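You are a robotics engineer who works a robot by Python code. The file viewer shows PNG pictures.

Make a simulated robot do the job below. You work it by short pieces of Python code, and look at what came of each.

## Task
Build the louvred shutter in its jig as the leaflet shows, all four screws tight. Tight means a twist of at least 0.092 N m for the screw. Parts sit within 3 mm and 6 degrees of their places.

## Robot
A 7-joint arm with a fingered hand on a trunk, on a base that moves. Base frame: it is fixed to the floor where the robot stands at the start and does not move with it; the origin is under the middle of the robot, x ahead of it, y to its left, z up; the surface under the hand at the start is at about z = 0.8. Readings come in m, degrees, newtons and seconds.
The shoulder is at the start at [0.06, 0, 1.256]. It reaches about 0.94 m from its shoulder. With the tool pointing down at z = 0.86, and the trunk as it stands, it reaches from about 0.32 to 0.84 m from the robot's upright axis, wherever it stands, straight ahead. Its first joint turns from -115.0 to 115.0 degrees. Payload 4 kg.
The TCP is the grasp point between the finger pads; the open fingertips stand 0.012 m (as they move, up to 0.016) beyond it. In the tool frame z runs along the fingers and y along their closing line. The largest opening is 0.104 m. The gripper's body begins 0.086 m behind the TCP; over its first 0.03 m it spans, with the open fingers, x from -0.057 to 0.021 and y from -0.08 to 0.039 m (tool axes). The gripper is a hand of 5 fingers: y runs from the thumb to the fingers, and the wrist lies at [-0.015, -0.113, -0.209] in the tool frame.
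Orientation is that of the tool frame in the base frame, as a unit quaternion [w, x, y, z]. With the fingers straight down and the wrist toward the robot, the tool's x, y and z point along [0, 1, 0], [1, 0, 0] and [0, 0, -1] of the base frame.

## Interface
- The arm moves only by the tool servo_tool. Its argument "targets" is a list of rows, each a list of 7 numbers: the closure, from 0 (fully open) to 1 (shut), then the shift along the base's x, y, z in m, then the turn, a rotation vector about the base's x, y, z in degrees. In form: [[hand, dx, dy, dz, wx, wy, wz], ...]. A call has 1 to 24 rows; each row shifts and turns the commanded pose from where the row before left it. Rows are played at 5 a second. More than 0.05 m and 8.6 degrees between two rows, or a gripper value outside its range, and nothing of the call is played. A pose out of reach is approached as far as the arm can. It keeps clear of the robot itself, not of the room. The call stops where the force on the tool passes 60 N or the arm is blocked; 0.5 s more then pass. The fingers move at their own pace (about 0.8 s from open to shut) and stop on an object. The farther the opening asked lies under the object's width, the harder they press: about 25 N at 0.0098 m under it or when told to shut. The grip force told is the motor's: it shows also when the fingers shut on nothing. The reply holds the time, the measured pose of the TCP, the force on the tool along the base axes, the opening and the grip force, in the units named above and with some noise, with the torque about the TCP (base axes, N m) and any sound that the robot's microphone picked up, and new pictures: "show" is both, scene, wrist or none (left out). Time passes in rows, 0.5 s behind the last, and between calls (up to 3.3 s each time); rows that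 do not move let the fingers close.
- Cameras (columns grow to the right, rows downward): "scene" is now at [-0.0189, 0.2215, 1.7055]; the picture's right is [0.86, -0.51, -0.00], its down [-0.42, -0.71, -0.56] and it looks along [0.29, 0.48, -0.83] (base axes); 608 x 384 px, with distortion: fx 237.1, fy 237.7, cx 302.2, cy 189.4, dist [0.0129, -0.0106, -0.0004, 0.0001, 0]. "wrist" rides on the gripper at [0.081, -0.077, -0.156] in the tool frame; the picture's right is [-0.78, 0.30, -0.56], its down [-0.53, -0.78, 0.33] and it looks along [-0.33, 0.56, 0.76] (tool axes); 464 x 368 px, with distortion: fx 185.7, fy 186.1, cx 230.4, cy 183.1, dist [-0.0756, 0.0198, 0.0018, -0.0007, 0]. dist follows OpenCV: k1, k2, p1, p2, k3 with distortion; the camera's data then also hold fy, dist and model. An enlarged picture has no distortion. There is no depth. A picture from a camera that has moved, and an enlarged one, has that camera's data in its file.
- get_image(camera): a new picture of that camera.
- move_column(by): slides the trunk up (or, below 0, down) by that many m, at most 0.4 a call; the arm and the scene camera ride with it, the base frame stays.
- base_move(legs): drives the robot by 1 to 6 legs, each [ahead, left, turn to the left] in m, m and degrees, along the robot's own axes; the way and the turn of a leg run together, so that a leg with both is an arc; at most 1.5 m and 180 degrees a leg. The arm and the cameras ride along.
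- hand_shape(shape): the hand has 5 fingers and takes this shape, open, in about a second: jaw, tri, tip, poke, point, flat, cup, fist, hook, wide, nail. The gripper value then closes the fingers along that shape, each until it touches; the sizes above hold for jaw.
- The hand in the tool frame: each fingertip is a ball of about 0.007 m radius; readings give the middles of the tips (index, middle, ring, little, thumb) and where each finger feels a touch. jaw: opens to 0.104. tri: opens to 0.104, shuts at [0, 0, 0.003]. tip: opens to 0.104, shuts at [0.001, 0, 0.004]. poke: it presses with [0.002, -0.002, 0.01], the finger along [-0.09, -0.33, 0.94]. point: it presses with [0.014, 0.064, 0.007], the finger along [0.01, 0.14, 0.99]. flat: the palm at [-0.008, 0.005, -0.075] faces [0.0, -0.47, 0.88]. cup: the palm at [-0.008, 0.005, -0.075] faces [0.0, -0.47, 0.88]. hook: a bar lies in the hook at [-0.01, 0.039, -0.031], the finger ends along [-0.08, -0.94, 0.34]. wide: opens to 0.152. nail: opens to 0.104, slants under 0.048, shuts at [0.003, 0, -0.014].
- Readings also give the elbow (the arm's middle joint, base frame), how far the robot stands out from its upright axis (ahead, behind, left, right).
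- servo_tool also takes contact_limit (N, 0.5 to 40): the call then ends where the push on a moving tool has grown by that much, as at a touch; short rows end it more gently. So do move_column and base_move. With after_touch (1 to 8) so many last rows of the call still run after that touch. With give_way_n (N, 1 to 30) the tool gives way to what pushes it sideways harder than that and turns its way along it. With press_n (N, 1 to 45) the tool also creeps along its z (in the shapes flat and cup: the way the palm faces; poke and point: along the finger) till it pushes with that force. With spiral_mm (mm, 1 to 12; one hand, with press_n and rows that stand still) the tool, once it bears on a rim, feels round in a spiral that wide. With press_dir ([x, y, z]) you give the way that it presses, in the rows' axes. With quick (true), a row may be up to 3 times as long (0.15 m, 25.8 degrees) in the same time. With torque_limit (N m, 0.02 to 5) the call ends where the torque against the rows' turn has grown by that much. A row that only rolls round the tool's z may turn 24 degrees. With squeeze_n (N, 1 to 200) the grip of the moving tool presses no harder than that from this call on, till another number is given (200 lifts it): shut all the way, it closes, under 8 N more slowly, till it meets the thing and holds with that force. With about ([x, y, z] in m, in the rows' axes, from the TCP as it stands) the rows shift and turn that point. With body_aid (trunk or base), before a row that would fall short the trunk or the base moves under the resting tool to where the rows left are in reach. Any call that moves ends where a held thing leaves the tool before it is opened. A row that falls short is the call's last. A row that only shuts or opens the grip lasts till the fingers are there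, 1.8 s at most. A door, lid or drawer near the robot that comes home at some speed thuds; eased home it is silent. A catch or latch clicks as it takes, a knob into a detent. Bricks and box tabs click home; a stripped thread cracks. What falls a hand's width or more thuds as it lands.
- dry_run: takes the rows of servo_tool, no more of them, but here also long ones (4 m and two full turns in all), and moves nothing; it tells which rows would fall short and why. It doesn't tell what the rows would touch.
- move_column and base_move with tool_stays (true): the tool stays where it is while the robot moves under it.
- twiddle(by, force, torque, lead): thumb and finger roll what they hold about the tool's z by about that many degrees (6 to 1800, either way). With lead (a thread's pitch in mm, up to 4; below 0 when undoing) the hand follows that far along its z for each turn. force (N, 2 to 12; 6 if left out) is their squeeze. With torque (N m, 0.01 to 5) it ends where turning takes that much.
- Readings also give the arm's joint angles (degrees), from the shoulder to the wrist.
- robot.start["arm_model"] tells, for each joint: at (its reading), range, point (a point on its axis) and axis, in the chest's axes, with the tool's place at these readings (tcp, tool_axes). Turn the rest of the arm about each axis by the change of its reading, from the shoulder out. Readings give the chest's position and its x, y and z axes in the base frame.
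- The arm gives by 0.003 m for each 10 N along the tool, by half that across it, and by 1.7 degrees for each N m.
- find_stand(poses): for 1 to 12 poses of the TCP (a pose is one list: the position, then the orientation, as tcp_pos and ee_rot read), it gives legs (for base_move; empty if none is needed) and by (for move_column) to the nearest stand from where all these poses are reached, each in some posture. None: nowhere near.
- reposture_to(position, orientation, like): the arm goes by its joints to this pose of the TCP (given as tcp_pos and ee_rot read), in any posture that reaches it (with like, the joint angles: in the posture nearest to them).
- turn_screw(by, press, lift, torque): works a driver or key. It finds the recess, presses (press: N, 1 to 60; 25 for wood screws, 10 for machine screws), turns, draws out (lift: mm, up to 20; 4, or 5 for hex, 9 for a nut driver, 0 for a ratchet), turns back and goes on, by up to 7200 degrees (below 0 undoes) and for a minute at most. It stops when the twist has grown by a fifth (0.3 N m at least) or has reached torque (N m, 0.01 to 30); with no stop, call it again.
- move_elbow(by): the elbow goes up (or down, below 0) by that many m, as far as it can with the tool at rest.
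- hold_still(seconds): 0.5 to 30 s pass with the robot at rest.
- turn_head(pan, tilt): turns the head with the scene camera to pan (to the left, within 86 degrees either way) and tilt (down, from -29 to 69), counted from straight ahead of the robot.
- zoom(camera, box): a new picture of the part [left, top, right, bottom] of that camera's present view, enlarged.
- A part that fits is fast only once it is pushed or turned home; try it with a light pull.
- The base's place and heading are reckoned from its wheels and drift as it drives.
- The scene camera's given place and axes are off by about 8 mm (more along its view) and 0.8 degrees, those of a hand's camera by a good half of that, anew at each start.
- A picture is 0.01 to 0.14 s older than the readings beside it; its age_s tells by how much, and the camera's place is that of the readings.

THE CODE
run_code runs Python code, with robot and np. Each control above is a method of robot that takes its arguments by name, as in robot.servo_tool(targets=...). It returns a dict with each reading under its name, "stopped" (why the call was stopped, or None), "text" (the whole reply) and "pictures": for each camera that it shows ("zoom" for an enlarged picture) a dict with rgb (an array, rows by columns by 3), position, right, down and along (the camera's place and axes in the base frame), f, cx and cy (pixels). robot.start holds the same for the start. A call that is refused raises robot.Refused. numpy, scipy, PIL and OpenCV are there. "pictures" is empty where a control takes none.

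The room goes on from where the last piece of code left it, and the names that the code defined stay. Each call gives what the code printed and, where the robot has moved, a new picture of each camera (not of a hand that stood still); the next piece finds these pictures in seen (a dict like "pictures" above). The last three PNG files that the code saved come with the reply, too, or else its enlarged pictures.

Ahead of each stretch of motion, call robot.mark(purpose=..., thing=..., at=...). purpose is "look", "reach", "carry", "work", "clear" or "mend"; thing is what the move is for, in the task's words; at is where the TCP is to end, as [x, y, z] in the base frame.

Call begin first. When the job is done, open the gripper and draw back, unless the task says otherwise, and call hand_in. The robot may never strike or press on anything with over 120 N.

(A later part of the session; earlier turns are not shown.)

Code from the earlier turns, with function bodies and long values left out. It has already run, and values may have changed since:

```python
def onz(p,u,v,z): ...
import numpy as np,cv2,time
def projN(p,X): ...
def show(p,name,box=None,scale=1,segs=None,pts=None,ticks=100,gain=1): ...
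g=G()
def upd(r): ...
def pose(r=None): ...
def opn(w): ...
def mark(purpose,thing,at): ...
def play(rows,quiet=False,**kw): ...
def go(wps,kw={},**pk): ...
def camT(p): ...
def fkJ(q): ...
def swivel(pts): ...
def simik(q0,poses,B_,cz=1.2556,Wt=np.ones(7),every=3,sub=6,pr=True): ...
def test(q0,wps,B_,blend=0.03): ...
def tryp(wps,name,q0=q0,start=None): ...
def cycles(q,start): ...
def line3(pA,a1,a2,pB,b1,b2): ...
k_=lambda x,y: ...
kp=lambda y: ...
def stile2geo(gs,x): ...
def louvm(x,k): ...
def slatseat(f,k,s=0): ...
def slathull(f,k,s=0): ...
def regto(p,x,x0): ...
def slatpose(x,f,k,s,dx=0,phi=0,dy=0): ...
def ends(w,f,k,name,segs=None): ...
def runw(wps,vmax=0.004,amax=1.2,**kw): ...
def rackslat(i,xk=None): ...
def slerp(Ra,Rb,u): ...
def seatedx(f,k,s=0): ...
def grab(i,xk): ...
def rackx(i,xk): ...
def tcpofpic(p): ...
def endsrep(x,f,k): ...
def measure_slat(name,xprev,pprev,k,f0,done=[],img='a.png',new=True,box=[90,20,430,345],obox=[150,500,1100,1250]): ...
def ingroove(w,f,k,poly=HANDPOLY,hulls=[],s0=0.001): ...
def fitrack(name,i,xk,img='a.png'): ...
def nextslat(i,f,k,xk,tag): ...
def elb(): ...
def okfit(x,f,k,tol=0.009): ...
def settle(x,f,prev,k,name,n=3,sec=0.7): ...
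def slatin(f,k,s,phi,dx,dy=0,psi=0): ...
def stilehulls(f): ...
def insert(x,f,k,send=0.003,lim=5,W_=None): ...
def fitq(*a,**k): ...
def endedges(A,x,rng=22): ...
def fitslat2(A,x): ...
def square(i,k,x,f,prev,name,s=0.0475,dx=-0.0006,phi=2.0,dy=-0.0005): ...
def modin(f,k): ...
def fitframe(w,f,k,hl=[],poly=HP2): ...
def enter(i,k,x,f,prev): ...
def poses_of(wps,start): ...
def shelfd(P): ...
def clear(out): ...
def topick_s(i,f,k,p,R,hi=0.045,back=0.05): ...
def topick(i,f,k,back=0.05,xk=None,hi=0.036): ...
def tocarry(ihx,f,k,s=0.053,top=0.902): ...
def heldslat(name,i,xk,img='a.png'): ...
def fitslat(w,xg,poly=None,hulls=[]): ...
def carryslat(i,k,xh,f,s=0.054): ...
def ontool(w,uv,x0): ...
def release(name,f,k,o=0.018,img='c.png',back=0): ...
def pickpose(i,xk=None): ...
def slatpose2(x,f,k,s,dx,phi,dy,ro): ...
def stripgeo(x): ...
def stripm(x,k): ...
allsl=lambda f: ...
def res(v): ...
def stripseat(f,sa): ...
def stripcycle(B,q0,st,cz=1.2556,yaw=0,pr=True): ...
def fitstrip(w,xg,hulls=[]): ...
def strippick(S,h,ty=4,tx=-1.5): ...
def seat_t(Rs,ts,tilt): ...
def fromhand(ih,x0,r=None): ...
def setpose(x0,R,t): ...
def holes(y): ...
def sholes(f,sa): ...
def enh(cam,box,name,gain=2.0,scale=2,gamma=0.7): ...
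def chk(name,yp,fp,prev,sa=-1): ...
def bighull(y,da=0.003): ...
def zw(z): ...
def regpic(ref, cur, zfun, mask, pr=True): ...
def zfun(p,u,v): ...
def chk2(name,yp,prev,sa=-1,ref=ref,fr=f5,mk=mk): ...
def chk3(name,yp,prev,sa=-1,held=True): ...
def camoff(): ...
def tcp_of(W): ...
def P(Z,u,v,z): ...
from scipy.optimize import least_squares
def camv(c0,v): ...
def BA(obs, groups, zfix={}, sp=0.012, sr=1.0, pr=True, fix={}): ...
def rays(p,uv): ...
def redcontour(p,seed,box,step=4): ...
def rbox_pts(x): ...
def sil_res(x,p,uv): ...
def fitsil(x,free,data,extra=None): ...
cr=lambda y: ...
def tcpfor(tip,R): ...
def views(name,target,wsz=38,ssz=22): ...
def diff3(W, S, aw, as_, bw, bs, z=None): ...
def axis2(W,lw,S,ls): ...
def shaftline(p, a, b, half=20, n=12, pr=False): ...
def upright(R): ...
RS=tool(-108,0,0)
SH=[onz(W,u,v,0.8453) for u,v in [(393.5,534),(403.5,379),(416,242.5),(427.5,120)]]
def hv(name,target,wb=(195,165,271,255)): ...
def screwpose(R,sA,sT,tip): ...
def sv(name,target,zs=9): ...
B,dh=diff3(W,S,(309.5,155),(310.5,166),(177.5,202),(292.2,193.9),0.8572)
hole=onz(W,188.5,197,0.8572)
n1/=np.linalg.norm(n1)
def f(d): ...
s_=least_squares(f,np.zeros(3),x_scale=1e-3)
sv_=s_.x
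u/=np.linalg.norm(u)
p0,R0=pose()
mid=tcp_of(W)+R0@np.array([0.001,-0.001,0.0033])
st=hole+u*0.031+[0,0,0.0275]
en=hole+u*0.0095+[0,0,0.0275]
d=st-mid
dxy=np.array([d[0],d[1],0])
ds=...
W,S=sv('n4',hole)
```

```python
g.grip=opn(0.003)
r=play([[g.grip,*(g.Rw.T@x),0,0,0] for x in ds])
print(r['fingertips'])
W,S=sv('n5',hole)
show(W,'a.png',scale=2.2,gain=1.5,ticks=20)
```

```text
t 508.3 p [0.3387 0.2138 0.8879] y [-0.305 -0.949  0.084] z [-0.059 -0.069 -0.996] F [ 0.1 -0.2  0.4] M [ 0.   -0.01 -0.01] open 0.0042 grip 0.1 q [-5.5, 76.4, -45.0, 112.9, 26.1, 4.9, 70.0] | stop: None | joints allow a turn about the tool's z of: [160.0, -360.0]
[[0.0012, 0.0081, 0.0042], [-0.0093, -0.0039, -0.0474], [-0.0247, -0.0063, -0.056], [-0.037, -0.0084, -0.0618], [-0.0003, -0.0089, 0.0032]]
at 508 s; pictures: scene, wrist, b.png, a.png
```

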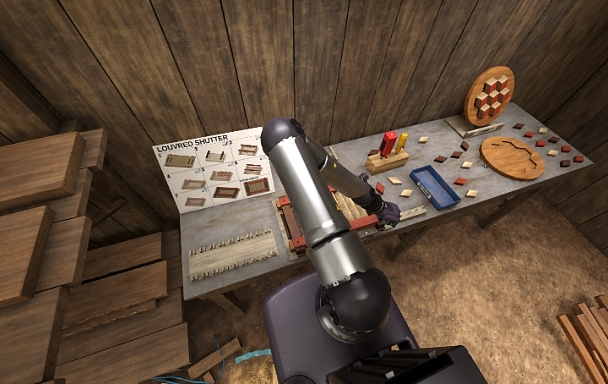

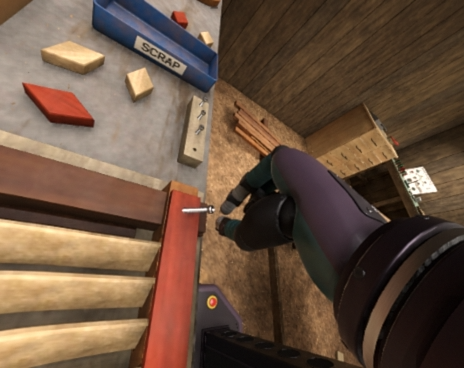

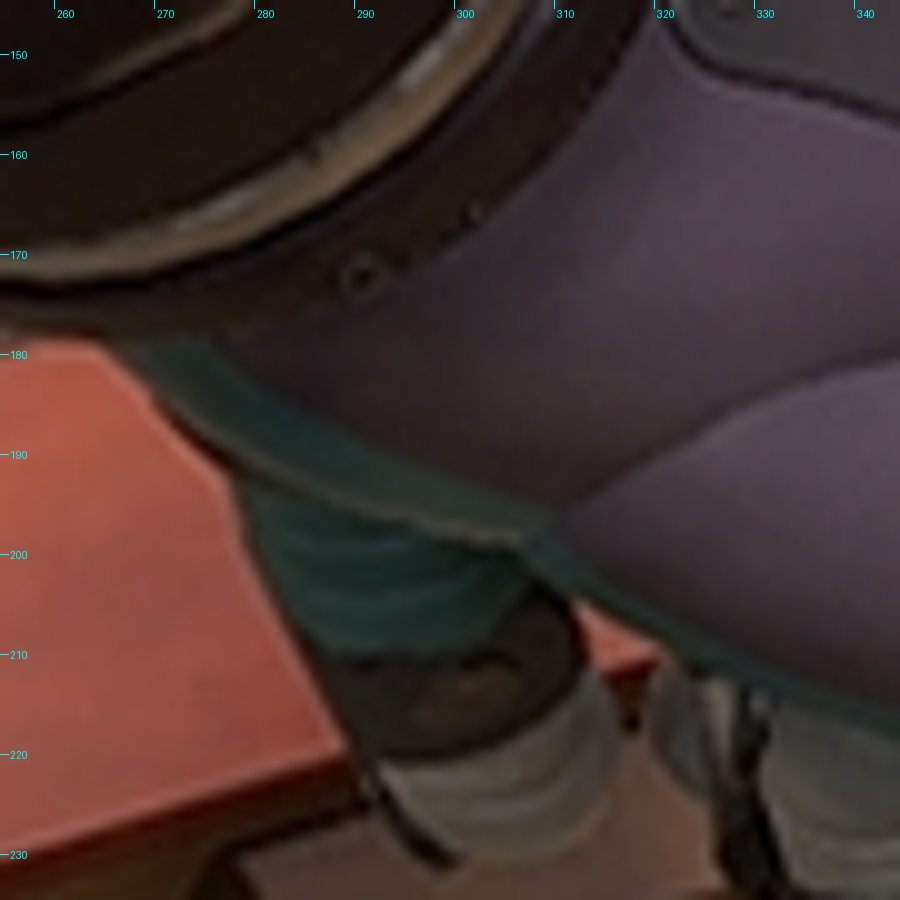

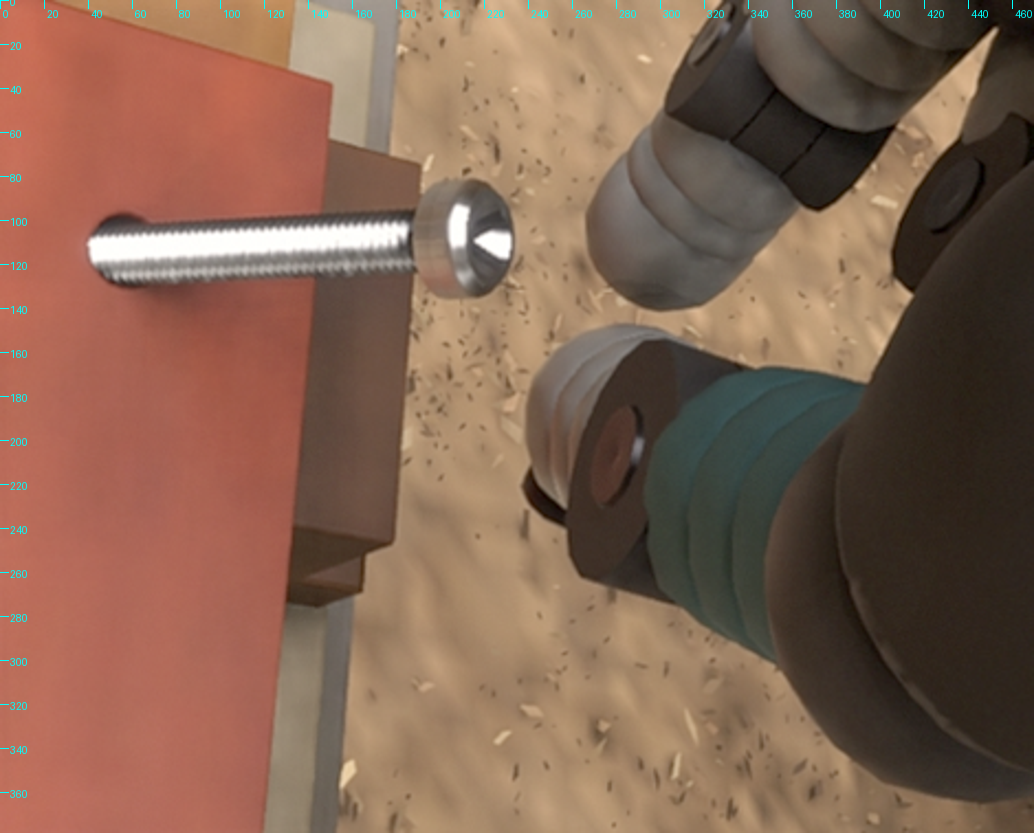

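```python
hole2=onz(W,55,113.5,0.8572);print(hole2,projN(W,(hole2+sv_)[None]))
R_=pose()[1];pt=tcp_of(W);ft=np.array(g.last['fingertips'])[[0,4]];mid=pt+R_@ft.mean(0)
print(projN(W,pt+ft@R_.T))
hd=onz(W,220,108,0.8572+0.0303);print('head',hd-hole2,'head-mid tool',R_.T@(hd-mid),'mid-hole',mid-hole2,'tool',R_.T@(hole2+[0,0,0.0275]-mid))
```

```text
[0.3721 0.2068 0.8572] [[221.135  108.4192]]
[[295.4826 107.7913]
 [274.7965 194.9947]]
head [-0.0161  0.0042  0.0303] head-mid tool [ 0.0164 -0.0019 -0.0048] mid-hole [-0.0326  0.0072  0.0262] tool [ 0.0331 -0.003  -0.0027]
at 508 s; pictures: none, as the robot has not moved
```

```python
a1=hole2+u*0.027+[0,0,0.0275];a2=hole2+u*0.008+[0,0,0.0275]
ds=[(a1-mid)/2]*2+[(a2-a1)/7]*7
r=play([[g.grip,*(g.Rw.T@x),0,0,0] for x in ds])
W,S=sv('n6',hole2)
show(W,'a.png',scale=2.2,gain=1.5,ticks=20)
```

```text
t 510.5 p [0.3633 0.209  0.8883] y [-0.305 -0.949  0.084] z [-0.061 -0.068 -0.996] F [-0.1 -0.  -0.2] M [ 0.04 -0.02 -0.01] open 0.0042 grip 0.1 q [-6.7, 77.4, -46.8, 108.8, 26.3, 9.6, 70.7] | stop: None | joints allow a turn about the tool's z of: [150.0, -360.0]
at 511 s; pictures: scene, wrist, b.png, a.png
```

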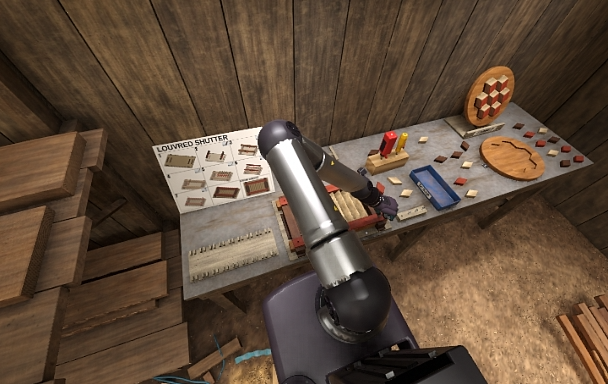

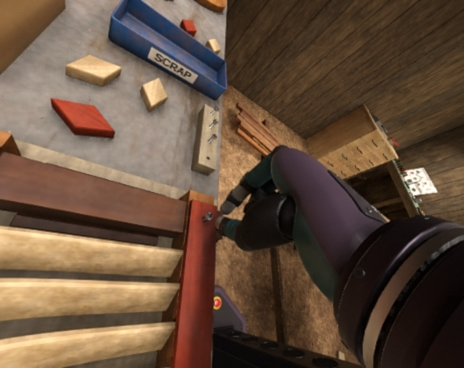

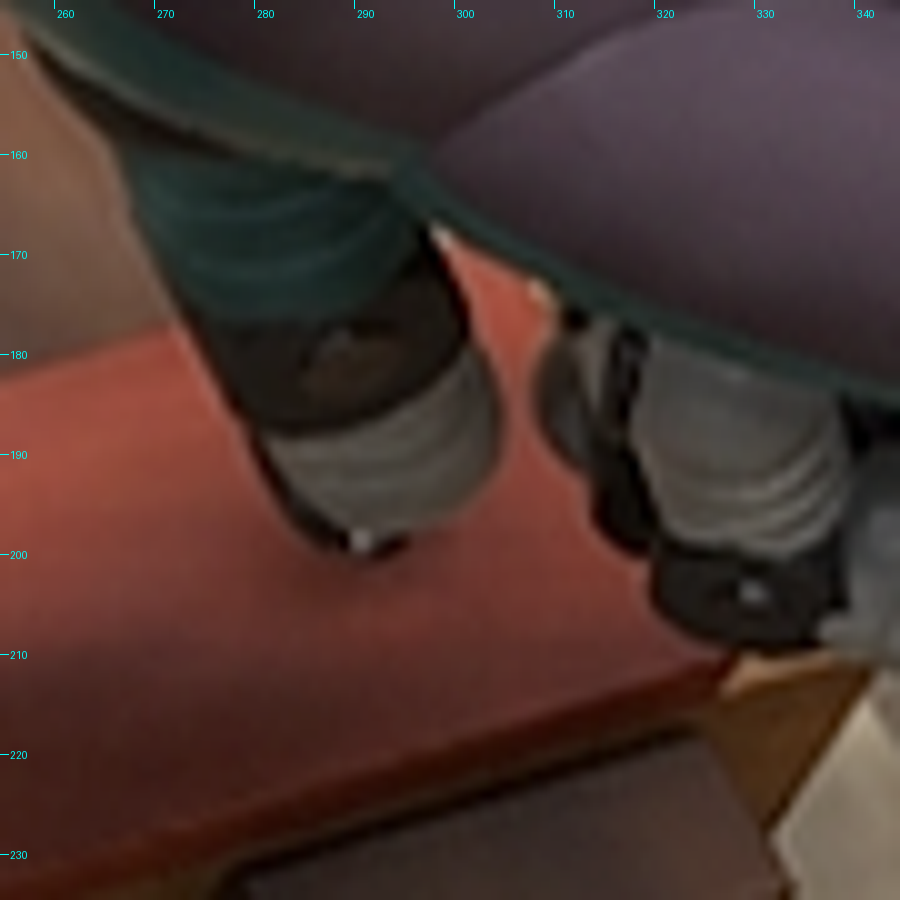

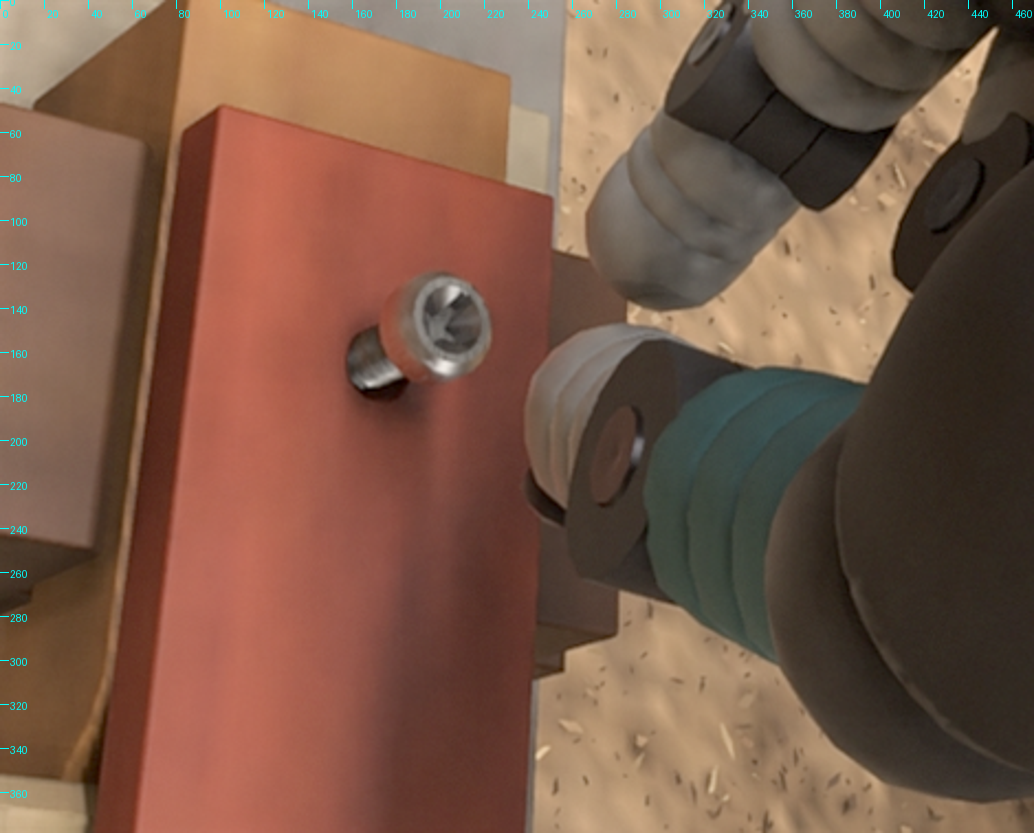

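```python
p0,R0=pose()
pH=np.array([0.3553,0.0635,0.882])
mark('reach','screw',[0.355,0.064,0.845])
r=go([(p0+[-0.004,-0.02,0.006],slerp(R0,RS,0.2)),(pH,RS)],vmax=0.035,blend=0.01)
r=robot.hand_shape(shape='tri');upd(r);g.grip=0
print(r['fingertips'])
g.grip=opn(0.016)
r=go([(pH+[0,0,-0.02],RS,g.grip)],vmax=0.005)
print(r['fingertips'])
W,S=hv('p1',SH[1])
show(W,'a.png',scale=2,gain=1.2,ticks=20);show(S,'b.png',box=[220,110,400,260],scale=5,gain=1.2,ticks=10)
```

```text
t 512.4 p [0.358  0.0625 0.8815] y [-0.306 -0.952  0.002] z [-0.004 -0.    -1.   ] F [ 0.3 -0.3 -1. ] M [ 0.    0.   -0.04] open 0.0042 grip 0.1 q [22.5, 75.1, -40.9, 89.9, 19.7, 9.8, 57.4] | stop: None | joints allow a turn about the tool's z of: [130.0, -70.0]
[[0.0082, 0.0569, 0.0042], [-0.0085, 0.0537, 0.0044], [-0.0247, -0.0063, -0.056], [-0.037, -0.0084, -0.0618], [0.0011, -0.0577, 0.0028]]
t 515.2 p [0.3523 0.0624 0.863 ] y [-0.308 -0.951  0.004] z [-0.003 -0.003 -1.   ] F [ 0.3  0.4 -0.6] M [0.03 0.03 0.  ] open 0.0176 grip 0.0 q [23.0, 77.7, -40.2, 89.0, 20.5, 8.1, 58.1] | stop: None | joints allow a turn about the tool's z of: [130.0, -70.0]
[[0.0078, 0.0145, 0.0042], [-0.0093, 0.015, 0.0036], [-0.0247, -0.0063, -0.056], [-0.0354, -0.0083, -0.0618], [0.0, -0.016, 0.0033]]
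at 515 s; pictures: scene, wrist, a.png, b.png
```

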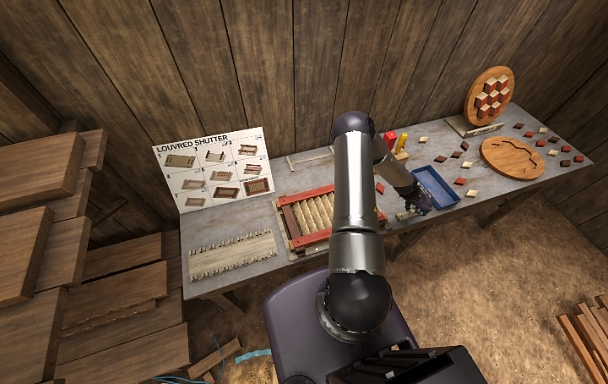

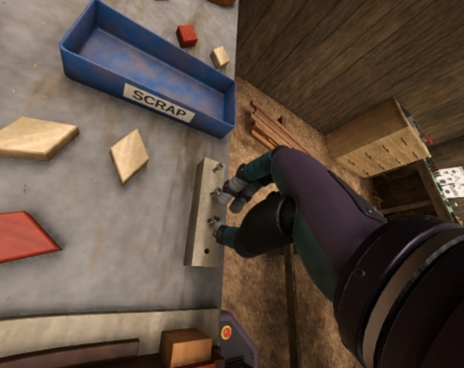

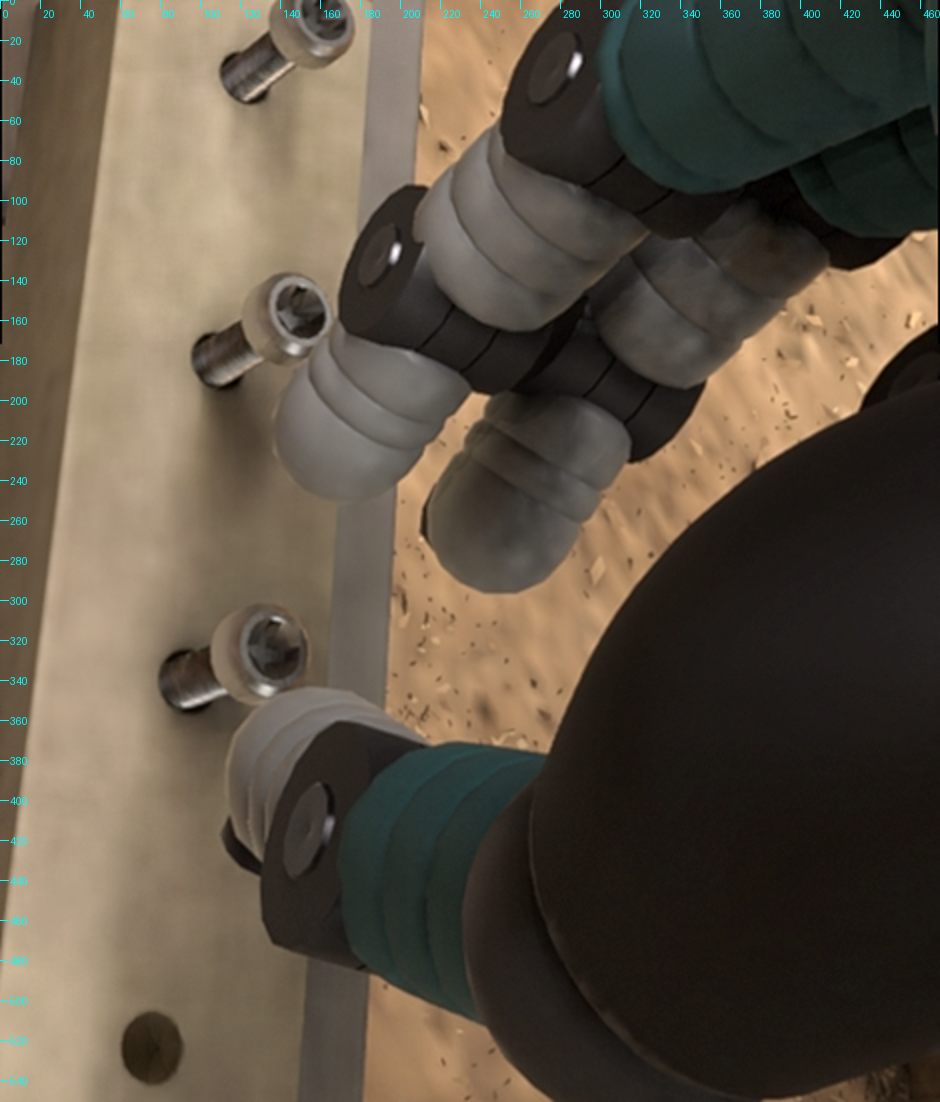

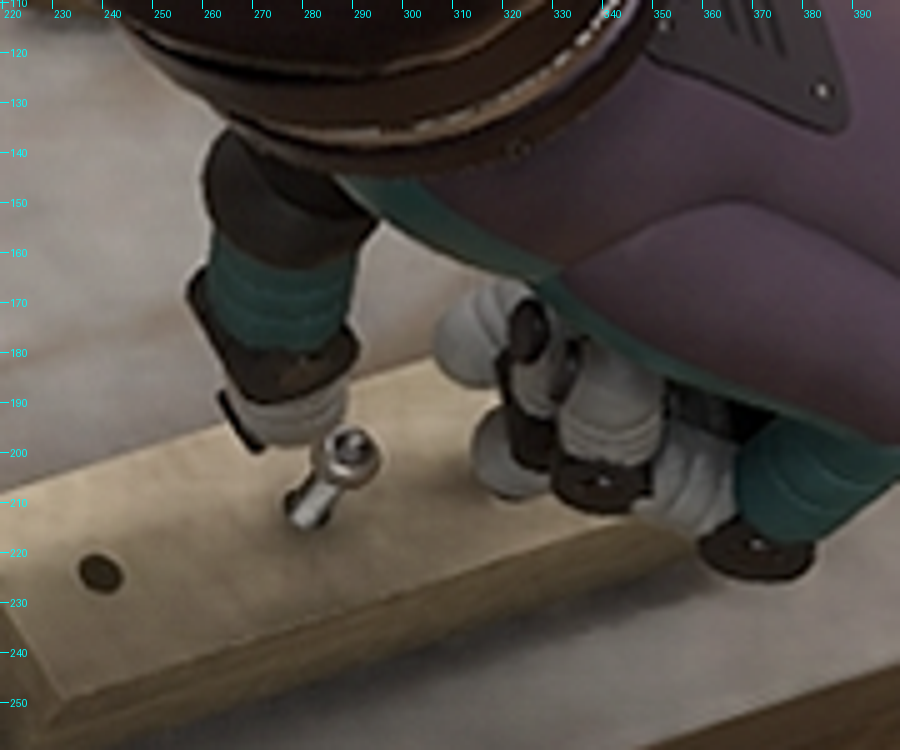

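```python
hd=onz(W,138,324,0.8453);pt=tcp_of(W);R_=pose()[1]
print(R_.T@(hd-pt))
d=(hd-R_@np.array([-0.0005,0.0012,0.0005]))-pt;print(d)
dxy=np.array([d[0],d[1],0]);dz=np.array([0,0,d[2]])
ds=[dxy*0.6+dz*0.25,dxy*0.4+dz*0.35,dz*0.28,dz*0.12]
r=play([[g.grip,*(g.Rw.T@x),0,0,0] for x in ds])
g.grip=1
r=play([[1,0,0,0,0,0,0]],squeeze_n=2.5)
print(r['fingertips'])
W,S=hv('p2',SH[1])
show(W,'a.png',scale=2,gain=1.2,ticks=20);show(S,'b.png',box=[220,110,400,260],scale=5,gain=1.2,ticks=10)
```

```text
[ 0.0019 -0.001   0.0168]
[ 0.0029  0.0013 -0.0163]
t 516.5 p [0.3557 0.0648 0.8469] y [-0.308 -0.951  0.004] z [-0.003 -0.003 -1.   ] F [-0.  -1.  -0.2] M [-0.02 -0.02 -0.02] open 0.0156 grip 0.0 q [22.7, 80.4, -40.0, 87.4, 21.3, 7.9, 59.1] | stop: None | joints allow a turn about the tool's z of: [130.0, -360.0]
t 517.8 p [0.3557 0.0648 0.8469] y [-0.308 -0.951  0.004] z [-0.003 -0.003 -1.   ] F [-0.4 -0.5 -0.6] M [-0.03  0.   -0.05] open 0.001 grip 2.0 q [22.7, 80.4, -40.0, 87.4, 21.3, 7.9, 59.1] | stop: None | mean force: [0.05, 0.2, 0.09] ; touch: [[0.0024, 0.0051, 0.0056], [-0.0044, 0.0065, 0.0045], -, -, [-0.0015, -0.0009, 0.0032]] ; joints allow a turn about the tool's z of: [130.0, -360.0]
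[[0.0085, 0.0066, 0.0045], [-0.0088, 0.0096, 0.0043], [-0.025, -0.0067, -0.0579], [-0.0356, -0.0086, -0.0639], [-0.0006, -0.0078, 0.0027]]
at 518 s; pictures: scene, wrist, a.png, b.png
```

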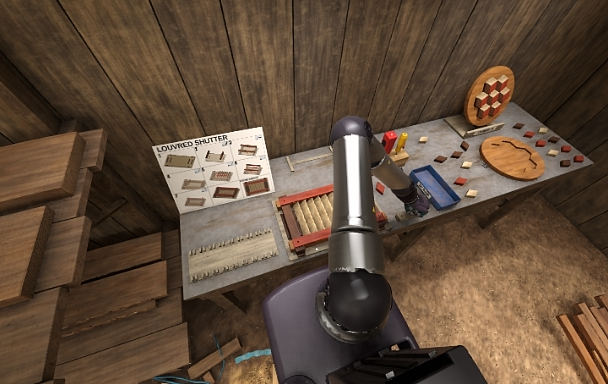

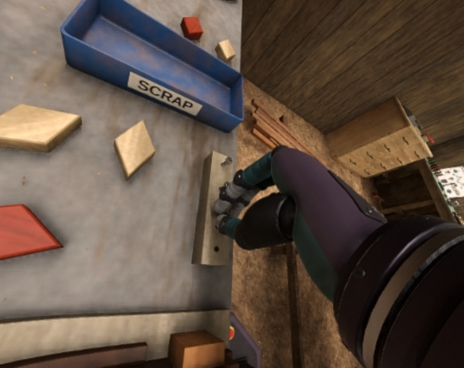

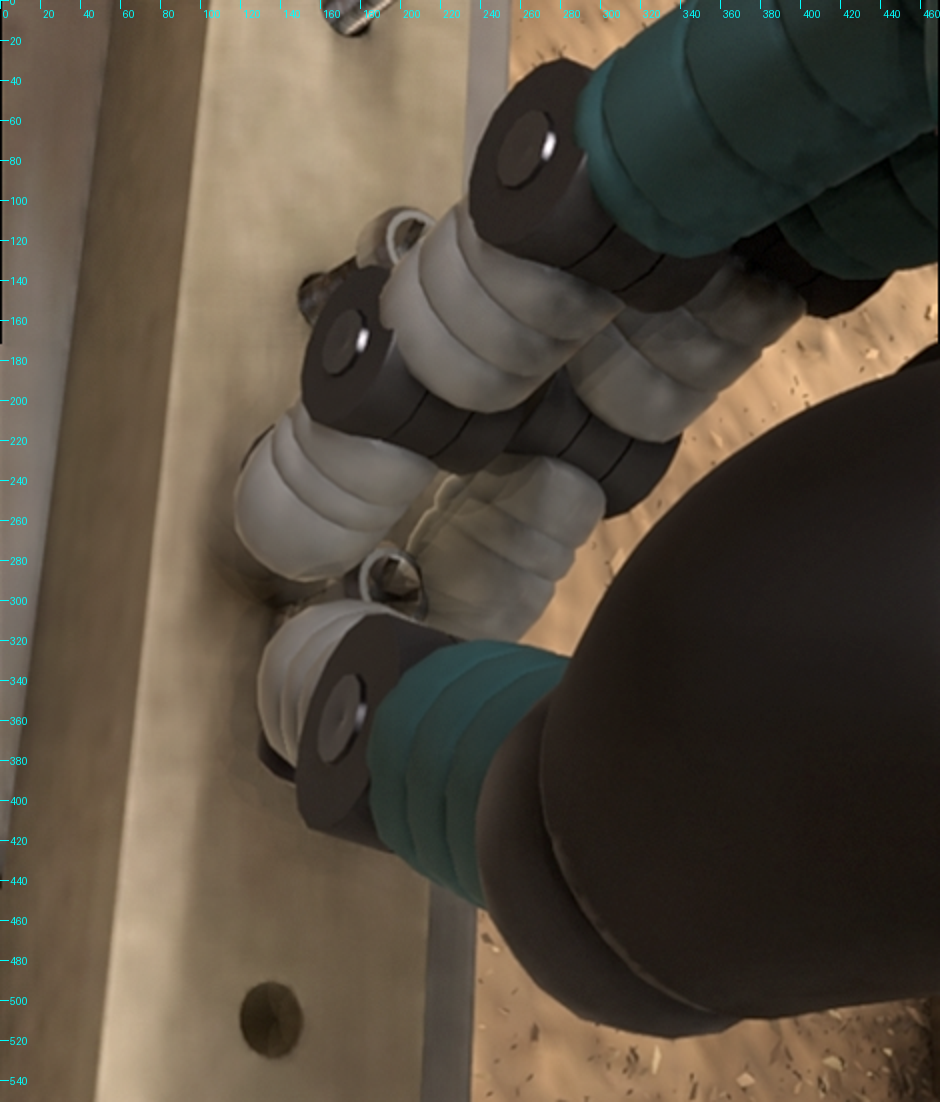

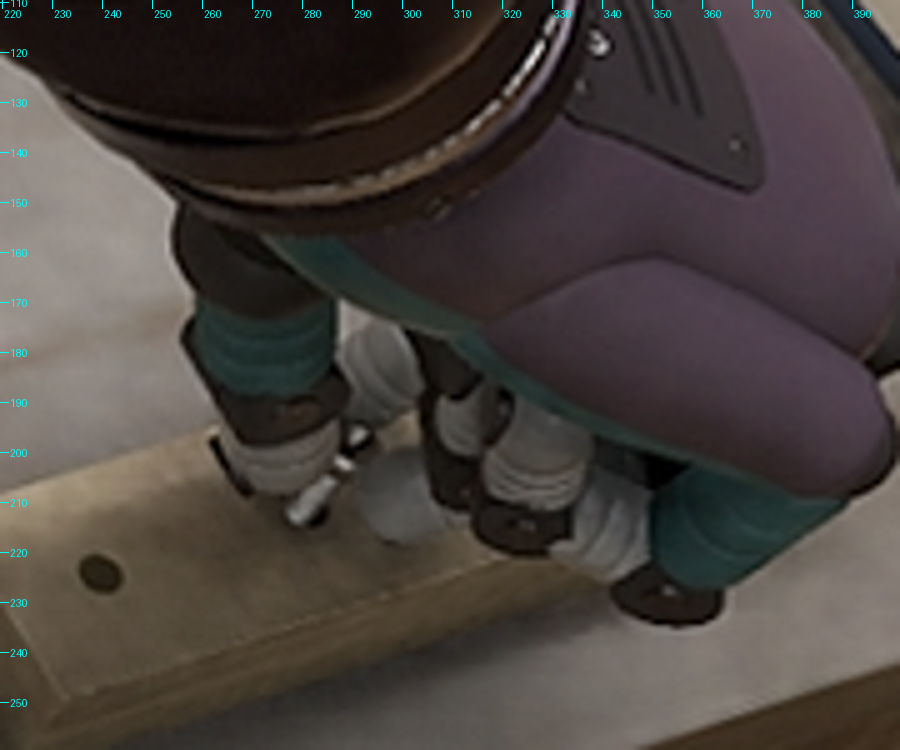

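```python
mark('carry','screw',[0.568,0.205,0.885])
r=play([[1,0,0,z,0,0,0] for z in (0.003,0.006,0.008,0.008,0.006,0.003)])
print(r['fingertips'])
W,S=hv('p3',SH[1]+[0,0,0.012])
show(W,'a.png',box=[30,260,230,400],scale=6,gain=1.3,ticks=10);show(S,'b.png',box=[260,160,330,235],scale=12,gain=1.2,ticks=10)
```

```text
t 519.4 p [0.3562 0.0639 0.8814] y [-0.308 -0.951 -0.006] z [ 0.002  0.006 -1.   ] F [ 0.3 -0.3 -0.4] M [-0.02  0.02  0.02] open 0.0002 grip 2.6 q [22.8, 75.0, -40.4, 90.2, 20.0, 9.5, 57.0] | stop: None | touch: [[0.0032, 0.0041, 0.0048], [-0.0038, 0.005, 0.0034], -, -, [-0.0009, -0.002, 0.0033]] ; joints allow a turn about the tool's z of: [130.0, -70.0]
[[0.0092, 0.0068, 0.0039], [-0.0087, 0.0075, 0.0045], [-0.0245, -0.0061, -0.0596], [-0.0355, -0.0069, -0.0645], [-0.0006, -0.0078, 0.0027]]
at 519 s; pictures: scene, wrist, a.png, b.png
```

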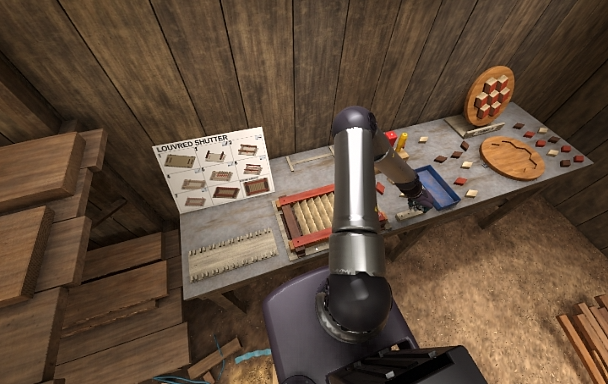

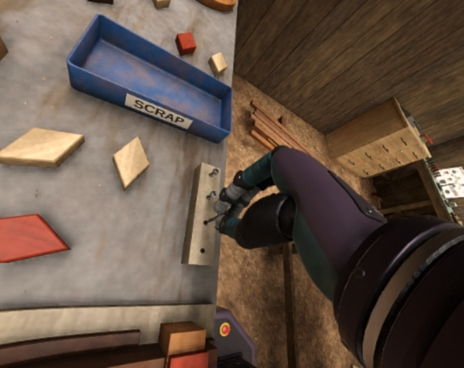

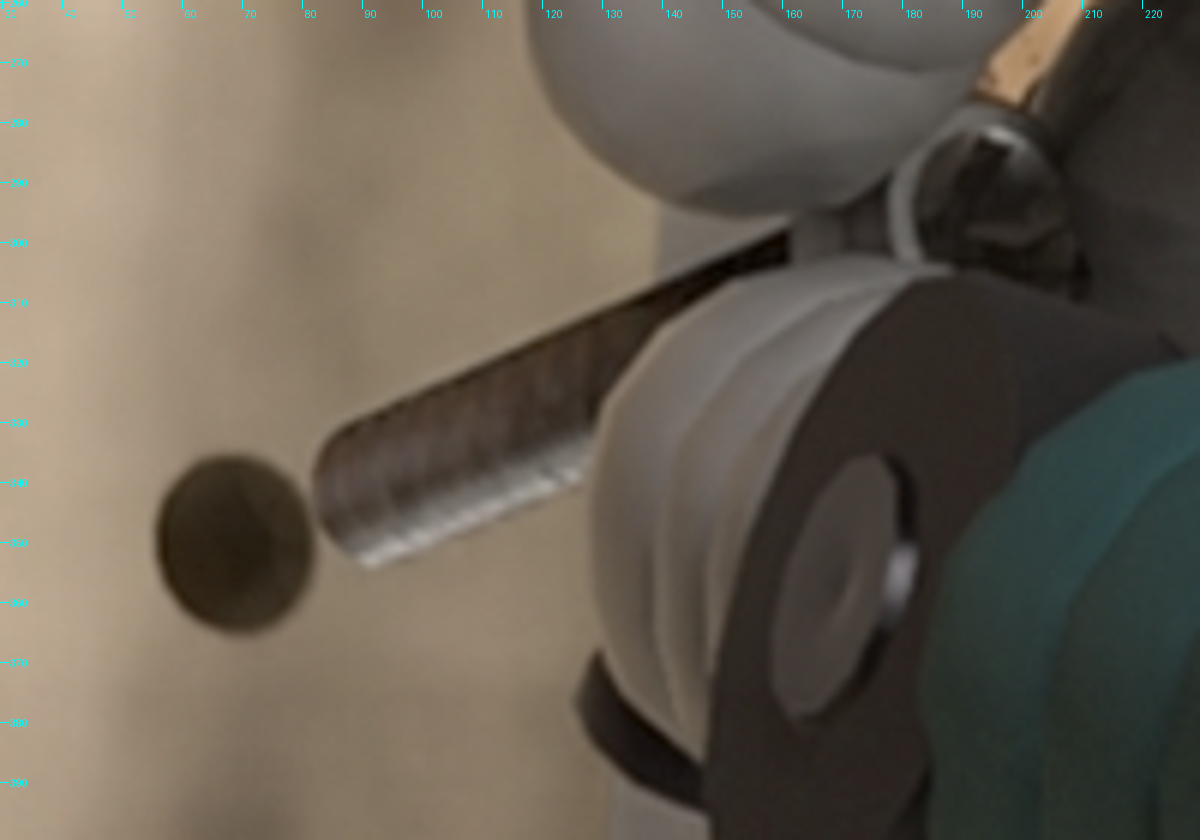

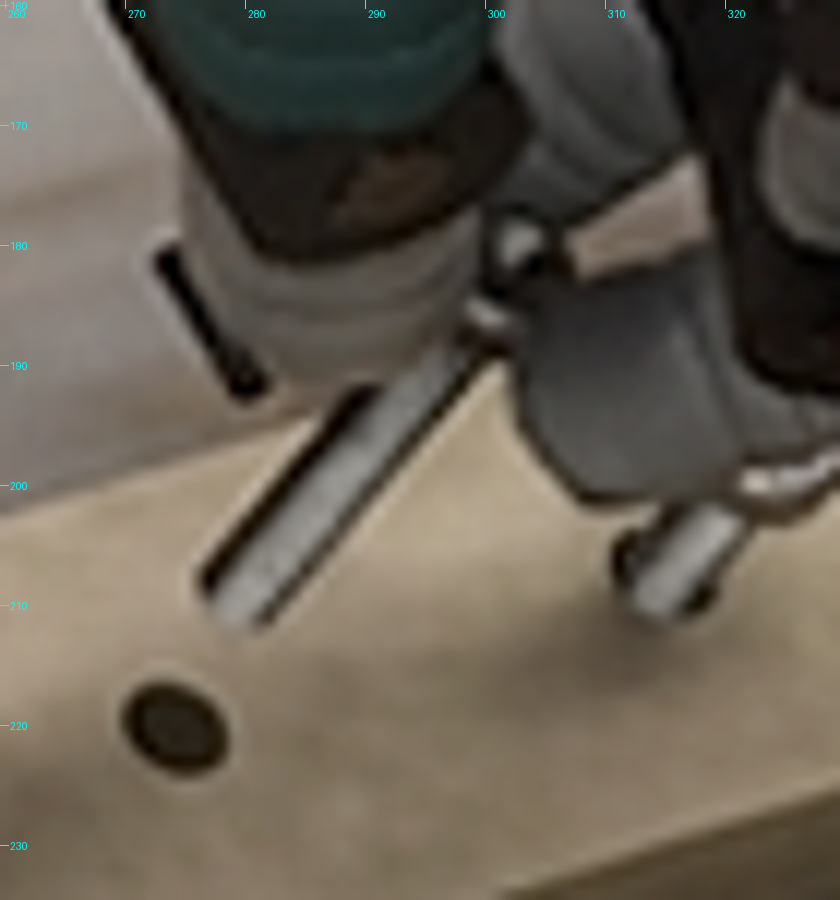

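```python
B,dt=diff3(W,S,(93,341.5),(279.4,209.3),(68.7,350),(274.2,220.2),0.829)
B,dh=diff3(W,S,(194.5,295),(303,180.3),(68.7,350),(274.2,220.2),0.829)
R_=pose()[1];pt=tcp_of(W)
sT=R_.T@(B+dt-pt);sA=R_.T@(dt-dh);print(sT,sA,np.linalg.norm(sA));sA/=np.linalg.norm(sA)
FR=np.array([0.567,0.2055,0.8572])
p0,R0=pose()
pT,RT=screwpose(R0,sA,sT,FR+[0,0,0.005])
wps=[(p0+[0.025,0.015,0.022],slerp(R0,RT,0.2)),(pT+[-0.03,-0.02,0.009],RT),(pT,RT)]
r=go(wps,vmax=0.028,blend=0.012,ease=3)
W,S=sv('p4',FR)
```

```text
target [0.3544 0.0634 0.829 ] d mm [ 1.3  0.8 13.7] res [-0.   0.   0.1 -0. ]
target [0.3544 0.0634 0.829 ] d mm [ 1.5 -1.  51.7] res [ 0.  -0.1 -0.3  0.1]
[-0.0002  0.0007  0.0382] [-0.0006 -0.0014  0.038 ] 0.03803586201687816
t 522.5 p [0.5671 0.2084 0.8984] y [-0.31  -0.95   0.037] z [ 0.007 -0.042 -0.999] F [-0.2  0.2 -0.2] M [ 0.   -0.02 -0.01] open 0.0002 grip 2.1 q [-6.5, 84.1, -53.1, 73.4, 23.4, 38.7, 82.7] | stop: None | touch: [[0.0041, 0.0041, 0.0038], [-0.0042, 0.0047, 0.0036], -, -, [-0.001, -0.0015, 0.0041]] ; joints allow a turn about the tool's z of: [90.0, -90.0]
at 522 s; pictures: scene, wrist, a.png, b.png
```

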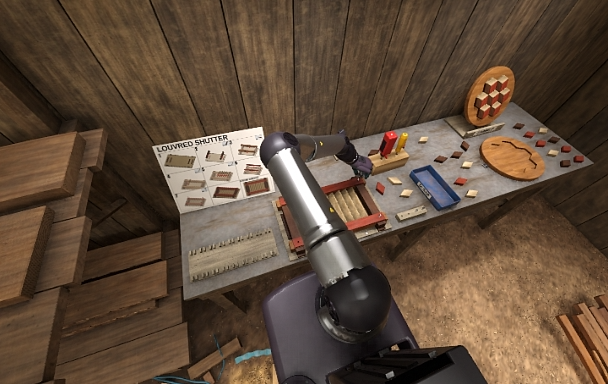

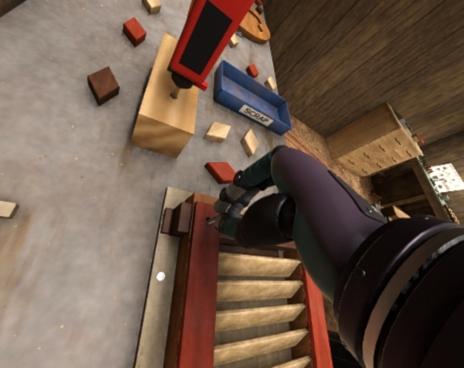

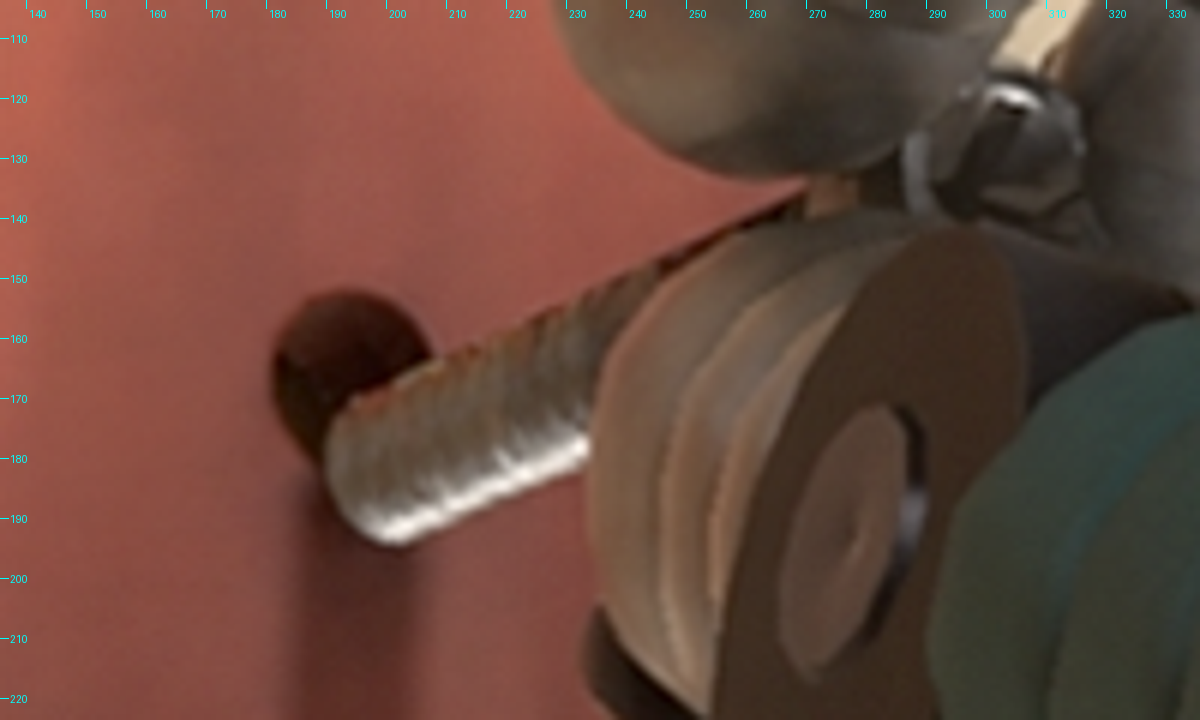

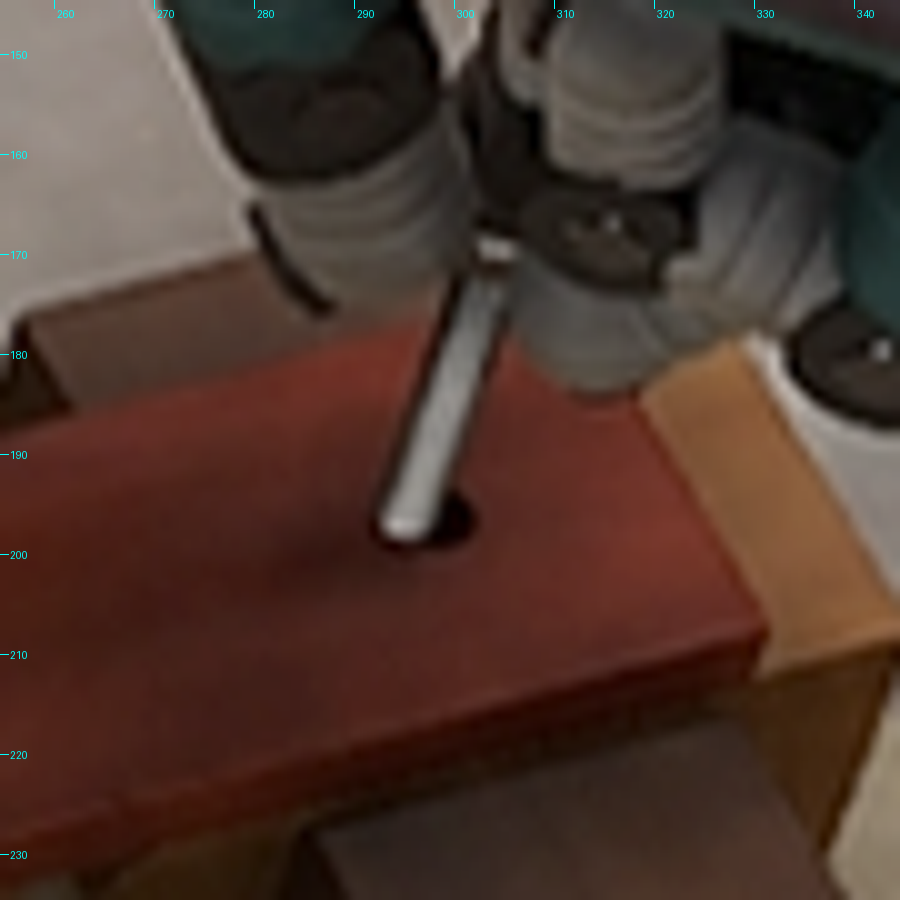

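```python
B,dt=diff3(W,S,(201.5,181.5),(295.3,196.7),(195.5,167.5),(298,196),0.8572)
B,dh=diff3(W,S,(303,134),(306.5,164.5),(195.5,167.5),(298,196),0.8572)
d=g.Rw.T@np.array([-dt[0],-dt[1],0])
r=play([[1,*(d*k),0,0,0] for k in (0.6,0.4)])
W,S=sv('p5',B)
```

```text
target [0.5651 0.2038 0.8572] d mm [-0.8  3.1  1.5] res [ 0.  -0.  -0.1  0. ]
target [0.5651 0.2038 0.8572] d mm [-0.9  3.  40. ] res [ 0.1 -0.2 -0.7  0.3]
t 523.3 p [0.5682 0.2059 0.8989] y [-0.308 -0.951  0.037] z [ 0.007 -0.042 -0.999] F [-0.4  0.2  0.3] M [-0.01 -0.03  0.  ] open 0.0002 grip 2.7 q [-6.1, 84.2, -53.2, 72.8, 23.4, 38.9, 82.6] | stop: None | touch: [[0.0043, 0.0045, 0.0046], [-0.0038, 0.0049, 0.004], -, -, [-0.0003, -0.0026, 0.0042]] ; joints allow a turn about the tool's z of: [90.0, -90.0]
at 523 s; pictures: scene, wrist, a.png, b.png
```

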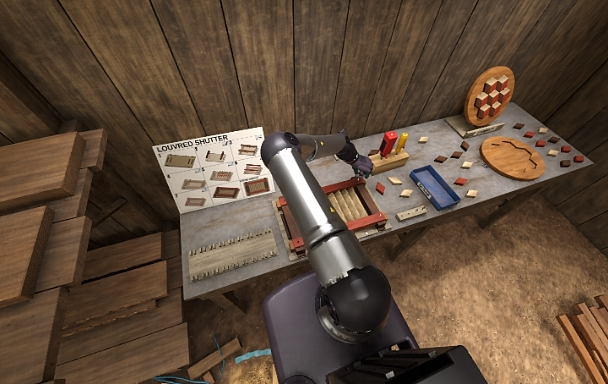

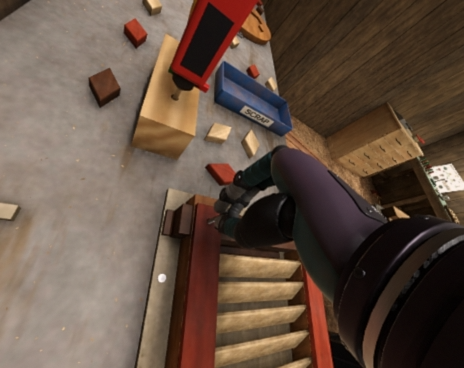

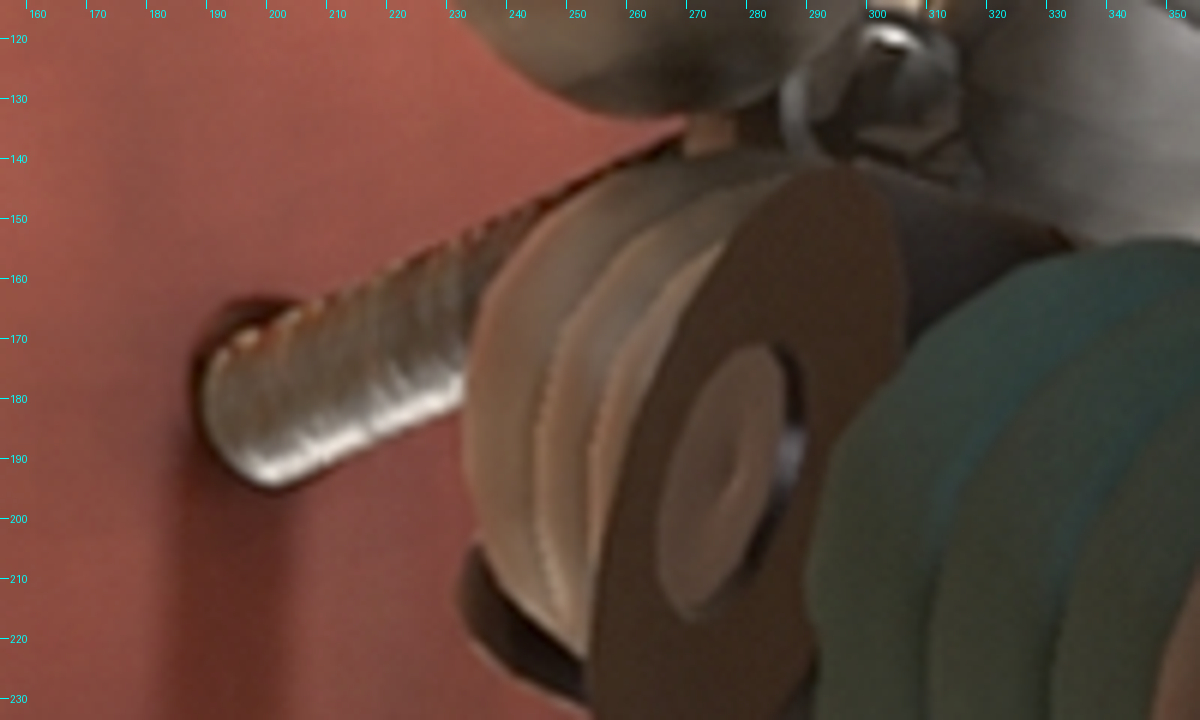

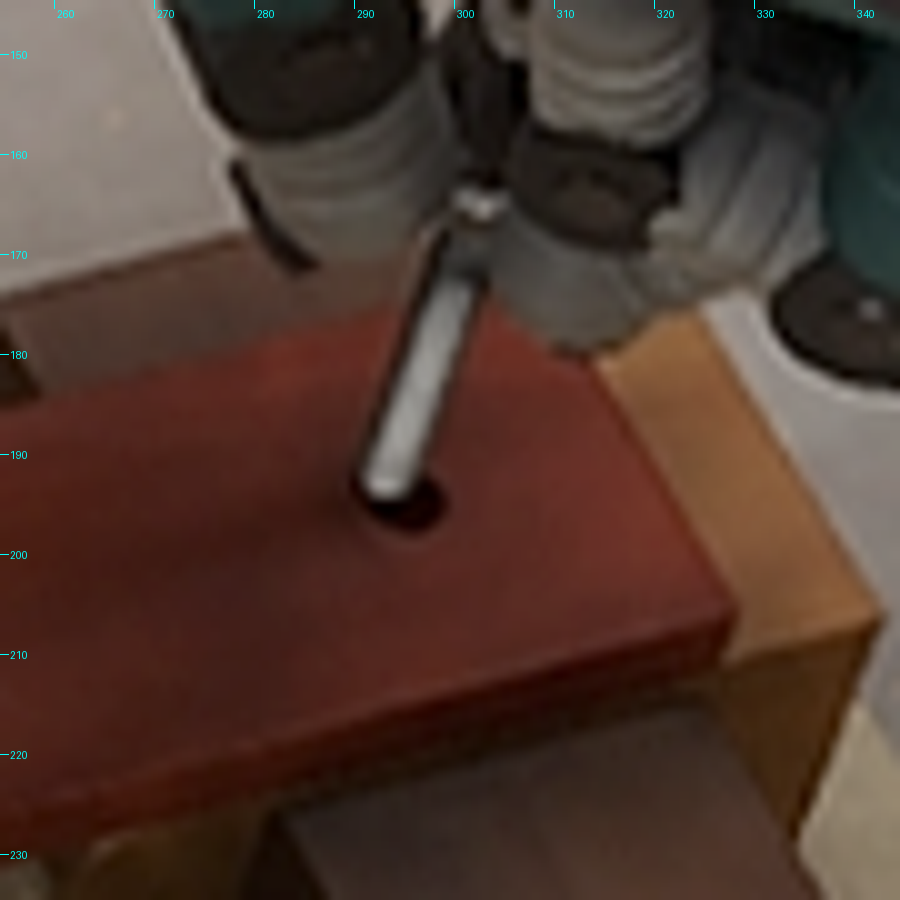

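```python
B,dt=diff3(W,S,(201.3,181.3),(293.3,192.3),(201,179),(295,194.2),0.8572)
```

```text
target [0.5664 0.2027 0.8572] d mm [0.9 1.1 1.9] res [-0.   0.1  0.4 -0.1]
at 523 s; pictures: none, as the robot has not moved
```

```python
d=g.Rw.T@np.array([-0.0009,-0.0011,-0.0008])
r=play([[1,*d,0,0,0]])
W,S=sv('p6',B)
```

```text
t 523.7 p [0.5674 0.2052 0.8987] y [-0.308 -0.951  0.037] z [ 0.007 -0.042 -0.999] F [-0.6  0.2  0. ] M [0.   0.   0.02] open 0.0002 grip 2.3 q [-5.9, 84.2, -53.1, 72.8, 23.4, 38.8, 82.5] | stop: None | touch: [[0.0034, 0.0044, 0.0033], [-0.0035, 0.0044, 0.0042], -, -, [0.0004, -0.0021, 0.0045]] ; joints allow a turn about the tool's z of: [90.0, -90.0]
at 524 s; pictures: scene, wrist, a.png, b.png
```

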